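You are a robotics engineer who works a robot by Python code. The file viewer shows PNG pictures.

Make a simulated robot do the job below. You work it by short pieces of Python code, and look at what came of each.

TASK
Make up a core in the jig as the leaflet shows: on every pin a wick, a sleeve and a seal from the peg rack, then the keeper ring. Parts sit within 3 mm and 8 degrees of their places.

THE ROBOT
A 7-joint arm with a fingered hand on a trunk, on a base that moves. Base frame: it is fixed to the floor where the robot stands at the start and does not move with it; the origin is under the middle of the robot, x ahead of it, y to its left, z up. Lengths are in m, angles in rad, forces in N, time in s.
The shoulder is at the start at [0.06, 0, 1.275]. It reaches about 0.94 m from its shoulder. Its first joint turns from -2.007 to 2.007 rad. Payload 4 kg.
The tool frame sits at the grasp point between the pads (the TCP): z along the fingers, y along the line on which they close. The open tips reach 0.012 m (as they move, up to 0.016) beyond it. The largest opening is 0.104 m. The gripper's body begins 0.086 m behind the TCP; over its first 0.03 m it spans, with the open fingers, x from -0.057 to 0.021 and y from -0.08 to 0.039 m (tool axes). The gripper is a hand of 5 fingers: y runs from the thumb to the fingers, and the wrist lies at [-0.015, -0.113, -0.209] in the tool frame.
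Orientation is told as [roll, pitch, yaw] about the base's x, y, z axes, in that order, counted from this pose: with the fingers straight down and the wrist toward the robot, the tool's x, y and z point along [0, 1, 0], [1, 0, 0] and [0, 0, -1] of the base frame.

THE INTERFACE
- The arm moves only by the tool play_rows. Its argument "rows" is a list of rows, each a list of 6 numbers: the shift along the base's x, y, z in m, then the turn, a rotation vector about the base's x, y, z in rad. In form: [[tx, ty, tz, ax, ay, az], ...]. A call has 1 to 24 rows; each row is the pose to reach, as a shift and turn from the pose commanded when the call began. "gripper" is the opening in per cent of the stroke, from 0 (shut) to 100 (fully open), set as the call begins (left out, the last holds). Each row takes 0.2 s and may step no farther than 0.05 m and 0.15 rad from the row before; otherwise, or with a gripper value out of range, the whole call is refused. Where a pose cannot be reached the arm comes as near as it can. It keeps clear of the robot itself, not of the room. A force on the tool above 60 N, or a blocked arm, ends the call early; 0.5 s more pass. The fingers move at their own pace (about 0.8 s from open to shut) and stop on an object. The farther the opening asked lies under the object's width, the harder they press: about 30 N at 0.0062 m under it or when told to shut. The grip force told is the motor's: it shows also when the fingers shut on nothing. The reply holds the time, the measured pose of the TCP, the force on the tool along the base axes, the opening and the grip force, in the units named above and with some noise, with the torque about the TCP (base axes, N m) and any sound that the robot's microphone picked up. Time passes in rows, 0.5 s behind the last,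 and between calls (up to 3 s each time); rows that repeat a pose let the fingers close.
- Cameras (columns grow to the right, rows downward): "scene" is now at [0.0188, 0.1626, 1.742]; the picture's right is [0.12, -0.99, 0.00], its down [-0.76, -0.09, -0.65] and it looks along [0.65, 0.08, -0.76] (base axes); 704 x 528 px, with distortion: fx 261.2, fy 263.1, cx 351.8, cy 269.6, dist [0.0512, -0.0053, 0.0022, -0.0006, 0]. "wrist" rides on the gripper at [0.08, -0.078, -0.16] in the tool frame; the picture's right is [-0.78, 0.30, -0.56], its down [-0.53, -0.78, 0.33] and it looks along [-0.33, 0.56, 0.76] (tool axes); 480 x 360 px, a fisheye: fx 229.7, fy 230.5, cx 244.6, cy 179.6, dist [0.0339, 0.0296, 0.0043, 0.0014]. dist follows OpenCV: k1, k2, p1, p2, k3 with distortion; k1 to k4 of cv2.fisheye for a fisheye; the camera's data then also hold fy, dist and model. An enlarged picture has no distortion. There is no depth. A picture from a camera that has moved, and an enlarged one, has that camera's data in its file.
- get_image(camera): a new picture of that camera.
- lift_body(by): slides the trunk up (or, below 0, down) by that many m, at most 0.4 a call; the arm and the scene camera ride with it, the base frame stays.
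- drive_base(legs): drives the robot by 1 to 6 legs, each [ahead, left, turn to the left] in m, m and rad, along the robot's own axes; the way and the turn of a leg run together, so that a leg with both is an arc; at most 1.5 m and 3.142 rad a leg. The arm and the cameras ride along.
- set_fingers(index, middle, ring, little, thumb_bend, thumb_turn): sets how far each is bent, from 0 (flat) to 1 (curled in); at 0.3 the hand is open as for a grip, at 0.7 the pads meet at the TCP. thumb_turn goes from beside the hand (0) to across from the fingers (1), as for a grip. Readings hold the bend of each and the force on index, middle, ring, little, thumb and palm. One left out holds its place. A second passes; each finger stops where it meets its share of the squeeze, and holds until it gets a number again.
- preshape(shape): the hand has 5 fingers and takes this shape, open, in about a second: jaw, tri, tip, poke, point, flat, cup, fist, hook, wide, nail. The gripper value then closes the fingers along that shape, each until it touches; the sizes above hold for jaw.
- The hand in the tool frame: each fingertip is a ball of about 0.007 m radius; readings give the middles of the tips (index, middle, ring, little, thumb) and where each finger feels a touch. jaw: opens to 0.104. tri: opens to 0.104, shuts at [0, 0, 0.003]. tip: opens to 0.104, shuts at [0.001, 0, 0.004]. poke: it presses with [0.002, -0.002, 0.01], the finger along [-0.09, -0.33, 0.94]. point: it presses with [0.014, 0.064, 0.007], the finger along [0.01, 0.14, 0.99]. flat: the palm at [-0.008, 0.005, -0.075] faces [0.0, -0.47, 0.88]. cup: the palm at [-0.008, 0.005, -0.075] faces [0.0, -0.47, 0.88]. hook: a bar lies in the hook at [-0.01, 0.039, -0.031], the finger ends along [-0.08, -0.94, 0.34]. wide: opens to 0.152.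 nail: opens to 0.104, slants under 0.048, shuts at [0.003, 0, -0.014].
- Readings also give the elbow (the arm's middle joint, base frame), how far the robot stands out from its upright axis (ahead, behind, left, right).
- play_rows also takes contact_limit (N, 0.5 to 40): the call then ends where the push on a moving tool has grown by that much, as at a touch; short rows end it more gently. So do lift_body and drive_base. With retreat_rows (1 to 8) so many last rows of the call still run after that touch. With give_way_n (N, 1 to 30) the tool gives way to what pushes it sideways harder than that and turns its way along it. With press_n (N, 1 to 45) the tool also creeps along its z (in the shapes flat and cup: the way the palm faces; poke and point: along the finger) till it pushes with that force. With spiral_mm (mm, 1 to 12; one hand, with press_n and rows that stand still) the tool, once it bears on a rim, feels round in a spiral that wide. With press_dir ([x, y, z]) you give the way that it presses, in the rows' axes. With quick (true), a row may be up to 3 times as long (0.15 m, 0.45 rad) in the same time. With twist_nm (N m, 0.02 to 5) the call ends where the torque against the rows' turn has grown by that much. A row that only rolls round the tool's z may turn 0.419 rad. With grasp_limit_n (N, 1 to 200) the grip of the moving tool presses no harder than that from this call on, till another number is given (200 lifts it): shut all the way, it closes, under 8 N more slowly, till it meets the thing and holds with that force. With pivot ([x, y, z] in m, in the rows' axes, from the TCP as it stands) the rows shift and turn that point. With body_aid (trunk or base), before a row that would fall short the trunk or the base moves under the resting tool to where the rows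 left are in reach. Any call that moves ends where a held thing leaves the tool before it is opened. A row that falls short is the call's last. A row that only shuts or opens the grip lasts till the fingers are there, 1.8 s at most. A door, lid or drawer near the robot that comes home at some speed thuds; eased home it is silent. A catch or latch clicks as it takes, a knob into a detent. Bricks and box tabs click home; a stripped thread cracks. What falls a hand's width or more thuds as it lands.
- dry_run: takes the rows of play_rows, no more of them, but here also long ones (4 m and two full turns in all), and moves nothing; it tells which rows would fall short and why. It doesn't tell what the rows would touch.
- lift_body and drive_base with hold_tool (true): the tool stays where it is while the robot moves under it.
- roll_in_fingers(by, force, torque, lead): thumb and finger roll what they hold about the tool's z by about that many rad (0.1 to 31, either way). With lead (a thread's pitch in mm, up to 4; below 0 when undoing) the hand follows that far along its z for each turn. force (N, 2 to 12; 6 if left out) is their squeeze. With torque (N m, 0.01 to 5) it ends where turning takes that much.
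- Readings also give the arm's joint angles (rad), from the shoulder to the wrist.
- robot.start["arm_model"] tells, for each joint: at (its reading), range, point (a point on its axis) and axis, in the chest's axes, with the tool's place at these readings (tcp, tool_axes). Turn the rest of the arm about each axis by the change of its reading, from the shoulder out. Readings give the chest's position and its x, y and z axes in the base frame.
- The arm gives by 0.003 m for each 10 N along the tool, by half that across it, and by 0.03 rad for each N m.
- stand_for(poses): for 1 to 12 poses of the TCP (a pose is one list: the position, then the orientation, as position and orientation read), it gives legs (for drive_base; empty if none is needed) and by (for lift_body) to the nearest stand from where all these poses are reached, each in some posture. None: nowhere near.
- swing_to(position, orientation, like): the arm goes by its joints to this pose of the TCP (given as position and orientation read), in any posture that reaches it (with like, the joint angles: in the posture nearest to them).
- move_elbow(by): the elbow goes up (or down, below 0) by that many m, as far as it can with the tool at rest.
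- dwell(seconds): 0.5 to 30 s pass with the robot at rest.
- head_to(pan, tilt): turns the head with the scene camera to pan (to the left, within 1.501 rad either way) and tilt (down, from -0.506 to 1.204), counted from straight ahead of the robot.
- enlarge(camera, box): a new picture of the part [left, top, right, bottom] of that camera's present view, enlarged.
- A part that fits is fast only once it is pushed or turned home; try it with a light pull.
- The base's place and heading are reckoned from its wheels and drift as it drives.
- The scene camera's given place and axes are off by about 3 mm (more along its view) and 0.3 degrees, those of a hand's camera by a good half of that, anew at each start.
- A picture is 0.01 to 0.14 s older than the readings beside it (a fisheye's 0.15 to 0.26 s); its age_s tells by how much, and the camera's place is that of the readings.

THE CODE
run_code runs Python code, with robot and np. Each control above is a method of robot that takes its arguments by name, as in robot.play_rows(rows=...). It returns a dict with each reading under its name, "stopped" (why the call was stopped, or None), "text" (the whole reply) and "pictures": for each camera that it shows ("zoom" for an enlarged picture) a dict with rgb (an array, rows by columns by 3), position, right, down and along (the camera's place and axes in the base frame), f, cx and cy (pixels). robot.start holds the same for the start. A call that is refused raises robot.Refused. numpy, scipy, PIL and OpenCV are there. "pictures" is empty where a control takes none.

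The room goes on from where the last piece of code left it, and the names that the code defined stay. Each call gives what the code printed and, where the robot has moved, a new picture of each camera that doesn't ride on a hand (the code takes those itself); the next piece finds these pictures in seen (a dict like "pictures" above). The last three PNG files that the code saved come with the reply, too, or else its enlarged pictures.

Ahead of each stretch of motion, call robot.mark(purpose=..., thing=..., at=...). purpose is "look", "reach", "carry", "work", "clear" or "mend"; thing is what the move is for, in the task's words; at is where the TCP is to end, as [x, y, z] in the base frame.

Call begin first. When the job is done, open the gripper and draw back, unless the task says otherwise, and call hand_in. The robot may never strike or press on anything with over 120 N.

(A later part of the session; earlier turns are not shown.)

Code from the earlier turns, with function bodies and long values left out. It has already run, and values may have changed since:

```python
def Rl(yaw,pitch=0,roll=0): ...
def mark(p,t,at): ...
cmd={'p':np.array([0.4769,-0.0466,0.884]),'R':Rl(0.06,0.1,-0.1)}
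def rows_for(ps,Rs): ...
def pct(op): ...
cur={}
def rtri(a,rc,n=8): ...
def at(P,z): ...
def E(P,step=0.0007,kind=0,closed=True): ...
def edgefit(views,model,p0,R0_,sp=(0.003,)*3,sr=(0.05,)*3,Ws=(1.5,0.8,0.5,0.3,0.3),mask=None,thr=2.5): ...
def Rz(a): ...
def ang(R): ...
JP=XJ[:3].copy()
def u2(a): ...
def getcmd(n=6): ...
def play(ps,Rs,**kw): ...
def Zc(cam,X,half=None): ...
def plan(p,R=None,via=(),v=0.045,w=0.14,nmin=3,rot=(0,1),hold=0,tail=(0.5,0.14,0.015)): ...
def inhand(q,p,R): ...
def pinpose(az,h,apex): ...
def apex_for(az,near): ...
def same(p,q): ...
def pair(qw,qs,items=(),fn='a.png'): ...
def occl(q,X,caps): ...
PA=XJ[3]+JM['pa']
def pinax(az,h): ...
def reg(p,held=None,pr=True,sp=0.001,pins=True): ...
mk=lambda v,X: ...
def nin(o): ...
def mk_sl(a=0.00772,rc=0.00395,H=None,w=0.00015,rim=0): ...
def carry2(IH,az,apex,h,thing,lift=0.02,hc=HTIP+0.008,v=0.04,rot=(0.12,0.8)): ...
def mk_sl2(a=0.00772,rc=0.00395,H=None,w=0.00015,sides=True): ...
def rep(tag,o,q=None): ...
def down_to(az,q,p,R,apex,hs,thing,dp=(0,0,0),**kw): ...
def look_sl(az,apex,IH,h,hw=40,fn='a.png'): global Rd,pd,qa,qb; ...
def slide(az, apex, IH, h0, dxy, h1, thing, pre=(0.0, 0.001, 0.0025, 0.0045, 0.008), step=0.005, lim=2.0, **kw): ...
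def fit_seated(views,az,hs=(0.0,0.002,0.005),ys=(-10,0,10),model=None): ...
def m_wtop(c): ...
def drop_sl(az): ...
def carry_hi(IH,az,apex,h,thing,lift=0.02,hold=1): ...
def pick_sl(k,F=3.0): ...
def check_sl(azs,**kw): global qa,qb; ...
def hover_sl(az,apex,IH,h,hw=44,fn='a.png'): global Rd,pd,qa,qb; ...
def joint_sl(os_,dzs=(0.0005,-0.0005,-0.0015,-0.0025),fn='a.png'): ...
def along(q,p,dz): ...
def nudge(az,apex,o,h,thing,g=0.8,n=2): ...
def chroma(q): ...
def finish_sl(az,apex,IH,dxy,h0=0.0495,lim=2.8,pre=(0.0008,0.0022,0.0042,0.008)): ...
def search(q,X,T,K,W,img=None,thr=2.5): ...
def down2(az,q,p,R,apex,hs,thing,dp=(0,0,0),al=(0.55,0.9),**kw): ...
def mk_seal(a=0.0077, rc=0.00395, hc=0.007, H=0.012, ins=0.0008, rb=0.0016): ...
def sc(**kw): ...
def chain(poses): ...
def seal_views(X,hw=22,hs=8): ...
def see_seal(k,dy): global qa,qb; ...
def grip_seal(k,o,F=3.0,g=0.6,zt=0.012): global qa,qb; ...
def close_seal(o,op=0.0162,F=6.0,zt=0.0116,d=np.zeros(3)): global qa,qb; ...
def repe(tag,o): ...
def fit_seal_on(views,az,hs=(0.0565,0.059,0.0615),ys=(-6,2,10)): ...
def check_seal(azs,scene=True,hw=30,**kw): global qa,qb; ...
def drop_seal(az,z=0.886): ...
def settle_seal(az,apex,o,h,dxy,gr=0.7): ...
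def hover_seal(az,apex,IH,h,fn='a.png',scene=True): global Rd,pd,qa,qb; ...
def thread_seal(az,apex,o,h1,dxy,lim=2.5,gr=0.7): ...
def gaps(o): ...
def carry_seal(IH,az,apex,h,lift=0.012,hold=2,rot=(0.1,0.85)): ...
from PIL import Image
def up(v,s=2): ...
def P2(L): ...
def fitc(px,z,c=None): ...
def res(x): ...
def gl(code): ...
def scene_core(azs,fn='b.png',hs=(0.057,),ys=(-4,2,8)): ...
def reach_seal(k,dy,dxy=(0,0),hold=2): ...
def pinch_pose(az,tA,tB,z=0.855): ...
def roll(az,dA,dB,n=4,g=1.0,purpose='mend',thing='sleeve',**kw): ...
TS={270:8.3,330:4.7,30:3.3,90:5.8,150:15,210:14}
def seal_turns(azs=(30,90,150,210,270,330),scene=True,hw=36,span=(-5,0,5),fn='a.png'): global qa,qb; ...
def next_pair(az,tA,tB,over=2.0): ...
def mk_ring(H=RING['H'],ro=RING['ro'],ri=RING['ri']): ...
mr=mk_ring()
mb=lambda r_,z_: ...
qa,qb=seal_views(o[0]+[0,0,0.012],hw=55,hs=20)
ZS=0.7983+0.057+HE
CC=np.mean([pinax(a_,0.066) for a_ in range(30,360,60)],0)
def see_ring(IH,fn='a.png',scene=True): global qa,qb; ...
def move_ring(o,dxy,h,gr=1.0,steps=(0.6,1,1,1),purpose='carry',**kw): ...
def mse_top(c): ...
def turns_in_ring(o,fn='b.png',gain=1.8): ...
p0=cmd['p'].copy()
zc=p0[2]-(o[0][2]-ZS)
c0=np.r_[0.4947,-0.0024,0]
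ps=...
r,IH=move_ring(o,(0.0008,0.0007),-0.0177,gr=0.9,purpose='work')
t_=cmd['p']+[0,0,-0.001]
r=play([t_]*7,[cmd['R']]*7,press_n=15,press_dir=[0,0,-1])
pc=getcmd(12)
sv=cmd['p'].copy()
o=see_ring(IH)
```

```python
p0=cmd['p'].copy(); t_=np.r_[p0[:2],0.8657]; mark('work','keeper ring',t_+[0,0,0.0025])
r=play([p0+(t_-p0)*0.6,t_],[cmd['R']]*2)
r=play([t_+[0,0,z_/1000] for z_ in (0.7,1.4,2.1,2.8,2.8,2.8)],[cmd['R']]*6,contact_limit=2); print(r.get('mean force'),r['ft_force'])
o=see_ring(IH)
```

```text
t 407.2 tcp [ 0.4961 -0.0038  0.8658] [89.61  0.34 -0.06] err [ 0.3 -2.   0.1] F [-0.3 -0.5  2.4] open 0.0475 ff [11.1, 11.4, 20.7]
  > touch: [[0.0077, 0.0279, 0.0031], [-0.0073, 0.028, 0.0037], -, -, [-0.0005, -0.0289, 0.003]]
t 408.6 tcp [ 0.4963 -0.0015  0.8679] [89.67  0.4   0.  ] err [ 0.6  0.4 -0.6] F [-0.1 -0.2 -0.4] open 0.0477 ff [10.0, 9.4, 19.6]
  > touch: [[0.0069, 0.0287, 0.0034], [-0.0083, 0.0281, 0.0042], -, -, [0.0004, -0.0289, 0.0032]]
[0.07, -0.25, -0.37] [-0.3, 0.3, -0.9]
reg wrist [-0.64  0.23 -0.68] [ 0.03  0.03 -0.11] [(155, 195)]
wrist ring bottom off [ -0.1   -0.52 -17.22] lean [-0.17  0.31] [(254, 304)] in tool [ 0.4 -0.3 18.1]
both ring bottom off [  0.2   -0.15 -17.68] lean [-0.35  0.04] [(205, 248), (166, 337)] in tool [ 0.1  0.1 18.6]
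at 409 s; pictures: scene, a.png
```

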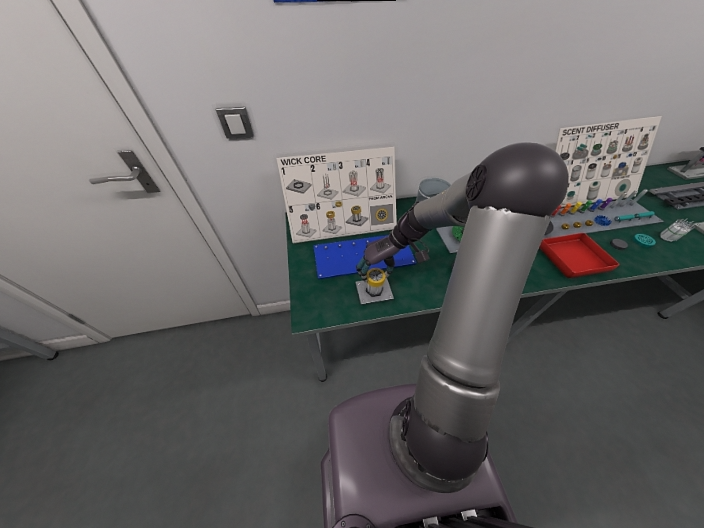

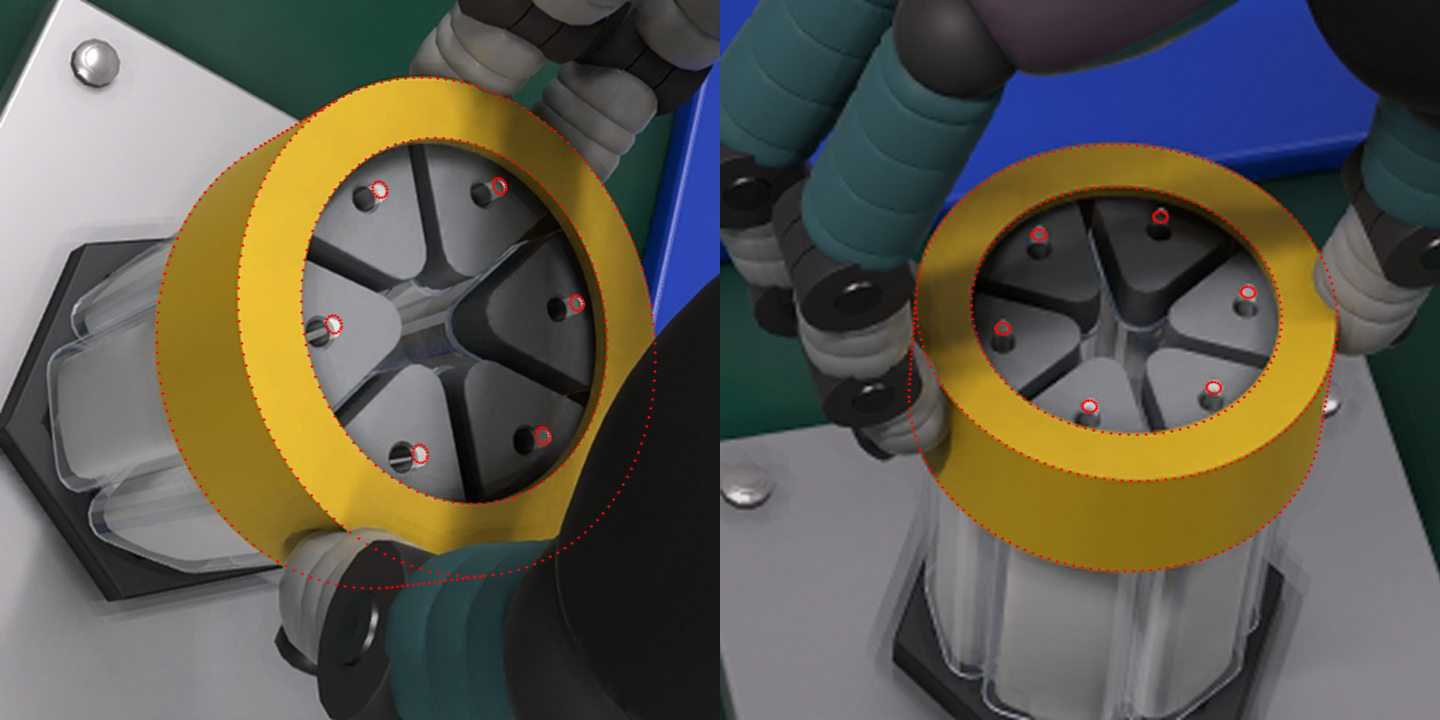

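```python
p0=cmd['p'].copy(); t_=np.r_[p0[:2],0.8655]; mark('carry','keeper ring',t_)
r=play([p0+(t_-p0)*0.6,t_,t_],[cmd['R']]*3)
p0=cmd['p'].copy(); t2=np.r_[0.470,-0.03,0.975]; mark('clear','keeper ring',t2)
ps,Rs=plan(t2,Rl(80),via=[p0+[0,0,0.04]],v=0.03,rot=(0.4,1),hold=1)
print(robot.dry_run(rows=rows_for(ps,Rs))['text'][:60])
r=play([p0,p0]+ps,[cmd['R']]*2+Rs,gripper=pct(0.085))
qa=reg(Zc('wrist',JP+[0,0,0.025],45),(np.r_[CC[:2],0.857],np.r_[CC[:2],0.859],0.033),pins=False); qw=qa; qw['tcp'],qw['R']=qw['tcp_true'],qw['R_true']
qs=reg(Zc('scene',JP+[0,0,0.025],30),(np.r_[CC[:2],0.857],np.r_[CC[:2],0.859],0.033),pins=False)
qa=same(Zc('wrist',JP+[0,0,0.045],32),qw); qb=same(Zc('scene',JP+[0,0,0.04],13),qs); qb['tcp'],qb['R']=qa['tcp'],qa['R']
o=edgefit([qa,qb],mr,np.r_[CC[:2],ZS-0.0192],np.eye(3),sp=(.002,.002,.002),sr=(.03,.03,.03),Ws=(2,1.2,.8,.5,.3))
print('ring',np.round((o[0]-np.r_[CC[:2],ZS])*1000,2),'lean',np.round(np.degrees(o[1][:2,2]),2),o[2]['in'])
pair(qa,qb,[],'a.png'); turns_in_ring(o)
```

```text
t 409.3 tcp [ 0.4955 -0.0025  0.8661] [89.67  0.4   0.  ] err [-0.2 -0.6  0.6] F [-0.4 -0.4  2.2] open 0.0477 ff [10.0, 9.5, 19.6]
  > touch: [[0.0063, 0.0279, 0.0039], [-0.0077, 0.0281, 0.0041], -, -, [-0.0005, -0.0289, 0.003]]
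every row is in reach
fingertips at the last pose, as now be
t 412.5 tcp [ 0.4711 -0.0293  0.9745] [79.81  0.23 -0.23] err [ 1.1  0.7 -0.5] F [ 0.7  0.2 -0.3] open 0.0849 ff [0.0, 0.0, 0.1]
reg wrist [ 1.16  0.06 -2.14] [-0.04 -0.02  0.04] [(177, 207)]
reg scene [ 0.06 -0.11  0.07] [-0.  0.  0.] [(194, 234)]
ring [  0.85  -0.64 -19.32] lean [ 0.19 -0.06] [(354, 368), (315, 376)]
30 turn 0.3 rad/tan/z [ 0.6 -0.2 -0. ] [(75, 101), (50, 101)] single [0.4, 2.5]
90 turn 1.1 rad/tan/z [ 0.3 -0.2 -0.1] [(83, 96), (77, 91)] single [0.9, 1.1]
150 turn 0.4 rad/tan/z [-0.2 -0.3  0. ] [(79, 94), (39, 81)] single [0.4, 1.4]
210 turn 3.4 rad/tan/z [-0.3  0.3 -0. ] [(81, 94), (75, 94)] single [3.8, 2.7]
270 turn 3.1 rad/tan/z [ 0.3  0.2 -0.2] [(93, 99), (73, 102)] single [3.0, 3.2]
330 turn 2.3 rad/tan/z [ 0.4 -0.2  0.2] [(90, 103), (77, 105)] single [2.3, 2.0]
at 413 s; pictures: scene, a.png, b.png
```

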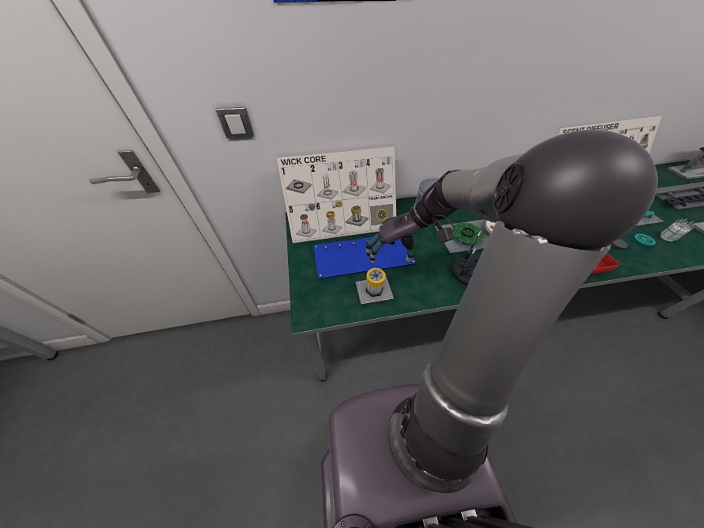

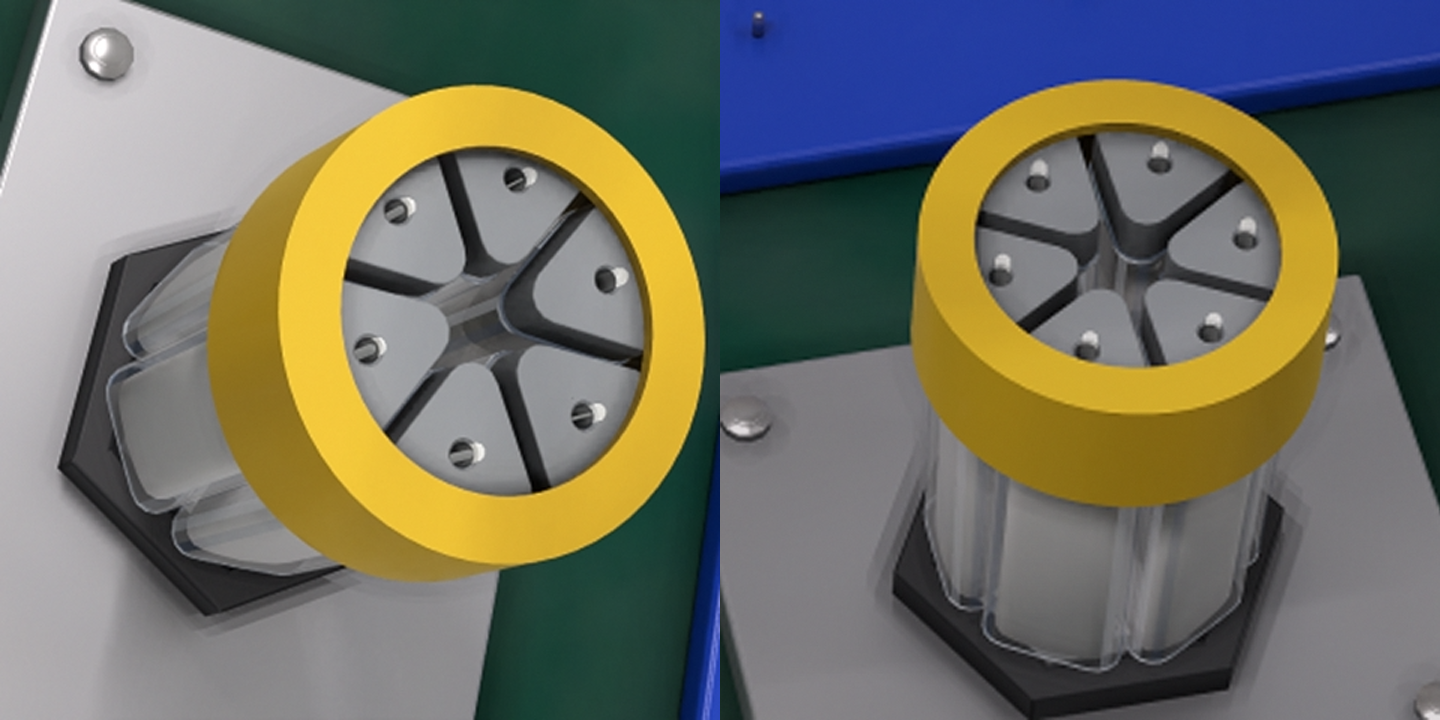

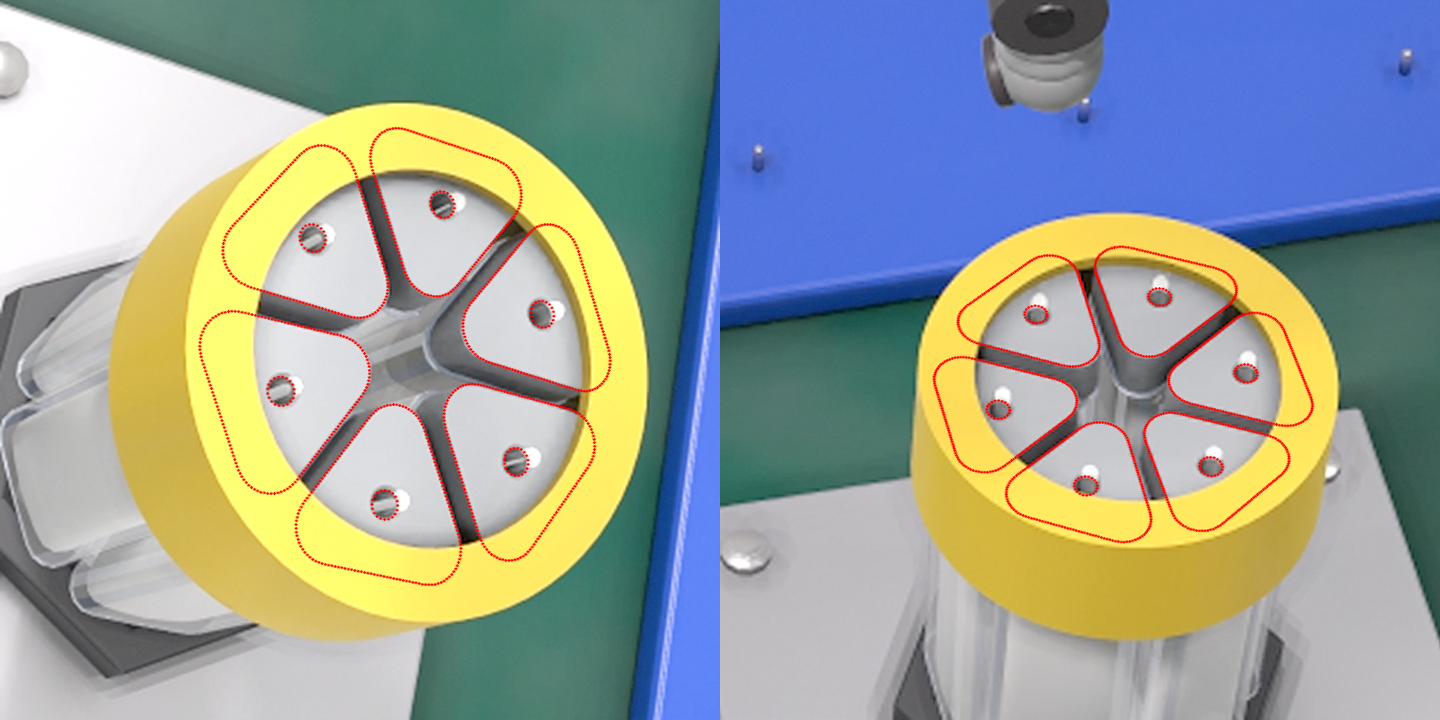

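```python
Pf=rtri(0.0078,0.0042)
def m_foot(c): return E(at(Pf,0.0001),0.0004,kind=1)
qa=same(Zc('wrist',JP+[0,0,0.012],26),qw); qb=same(Zc('scene',JP+[0,0,0.012],10),qs); qb['tcp'],qb['R']=qa['tcp'],qa['R']; it=[]
for a_ in (90,150,210,270):
    pd_,Rd_=pinpose(a_,0.0016,apex_for(a_,92))
    mk_=lambda q,X: ((X-pd_)@u2(a_+PA)>0.003)&occl(q,X,[(pinax(b,0.009),pinax(b,0.06),0.0075) for b in TS if b!=a_]+[(np.r_[CC[:2],0.857],np.r_[CC[:2],0.859],0.03)])
    try:
        p_,R_,i_=max([edgefit([qa,qb],m_foot,pd_,Rd_@Rz(y_),sp=(.0006,.0006,.0004),sr=(.005,.005,.2),Ws=(1,.6,.4,.3),thr=1.2,mask=mk_) for y_ in (-4,0,4)],key=nin)
        print(a_,np.round((p_-pd_)*1000,1),round(ang(Rd_.T@R_)[2],1),i_['in']); it.append((m_foot,p_,R_))
    except ValueError: print(a_,'hidden')
pair(qa,qb,it)
Image.fromarray(robot.get_image(camera='wrist')['pictures']['wrist']['rgb']).resize((1200,900),Image.LANCZOS).save('b.png')
```

```text
90 [-0.1 -0.1 -0. ] 1.0 [(50, 66)]
150 [ 0.3 -0.  -0.3] 0.9 [(54, 62), (65, 66)]
210 [ 0.1 -0.1 -0.2] 0.6 [(62, 67), (59, 67)]
270 [-0.2 -0.1 -0. ] 1.4 [(37, 68), (16, 45)]
at 413 s; pictures: a.png, b.png
```

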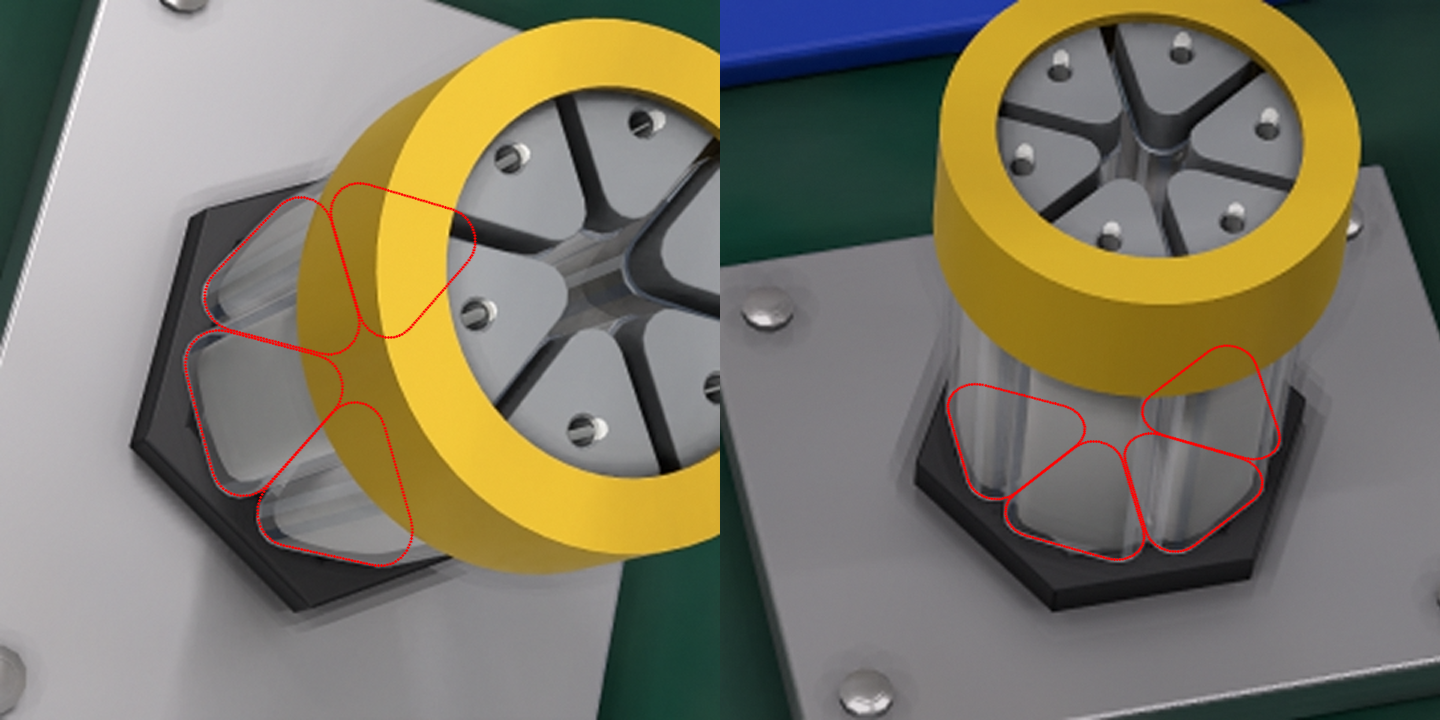

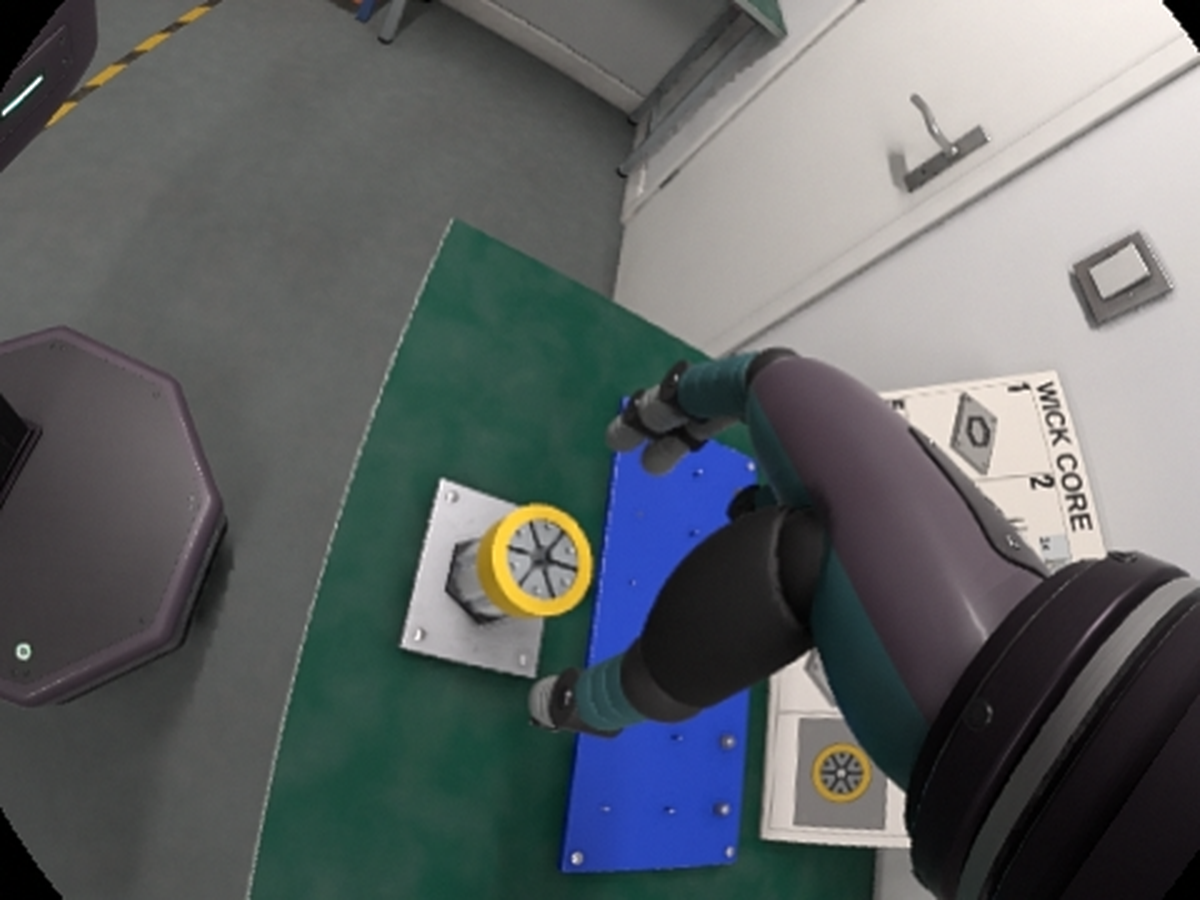

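Request:
hand_in()

```text
Handed in.
```

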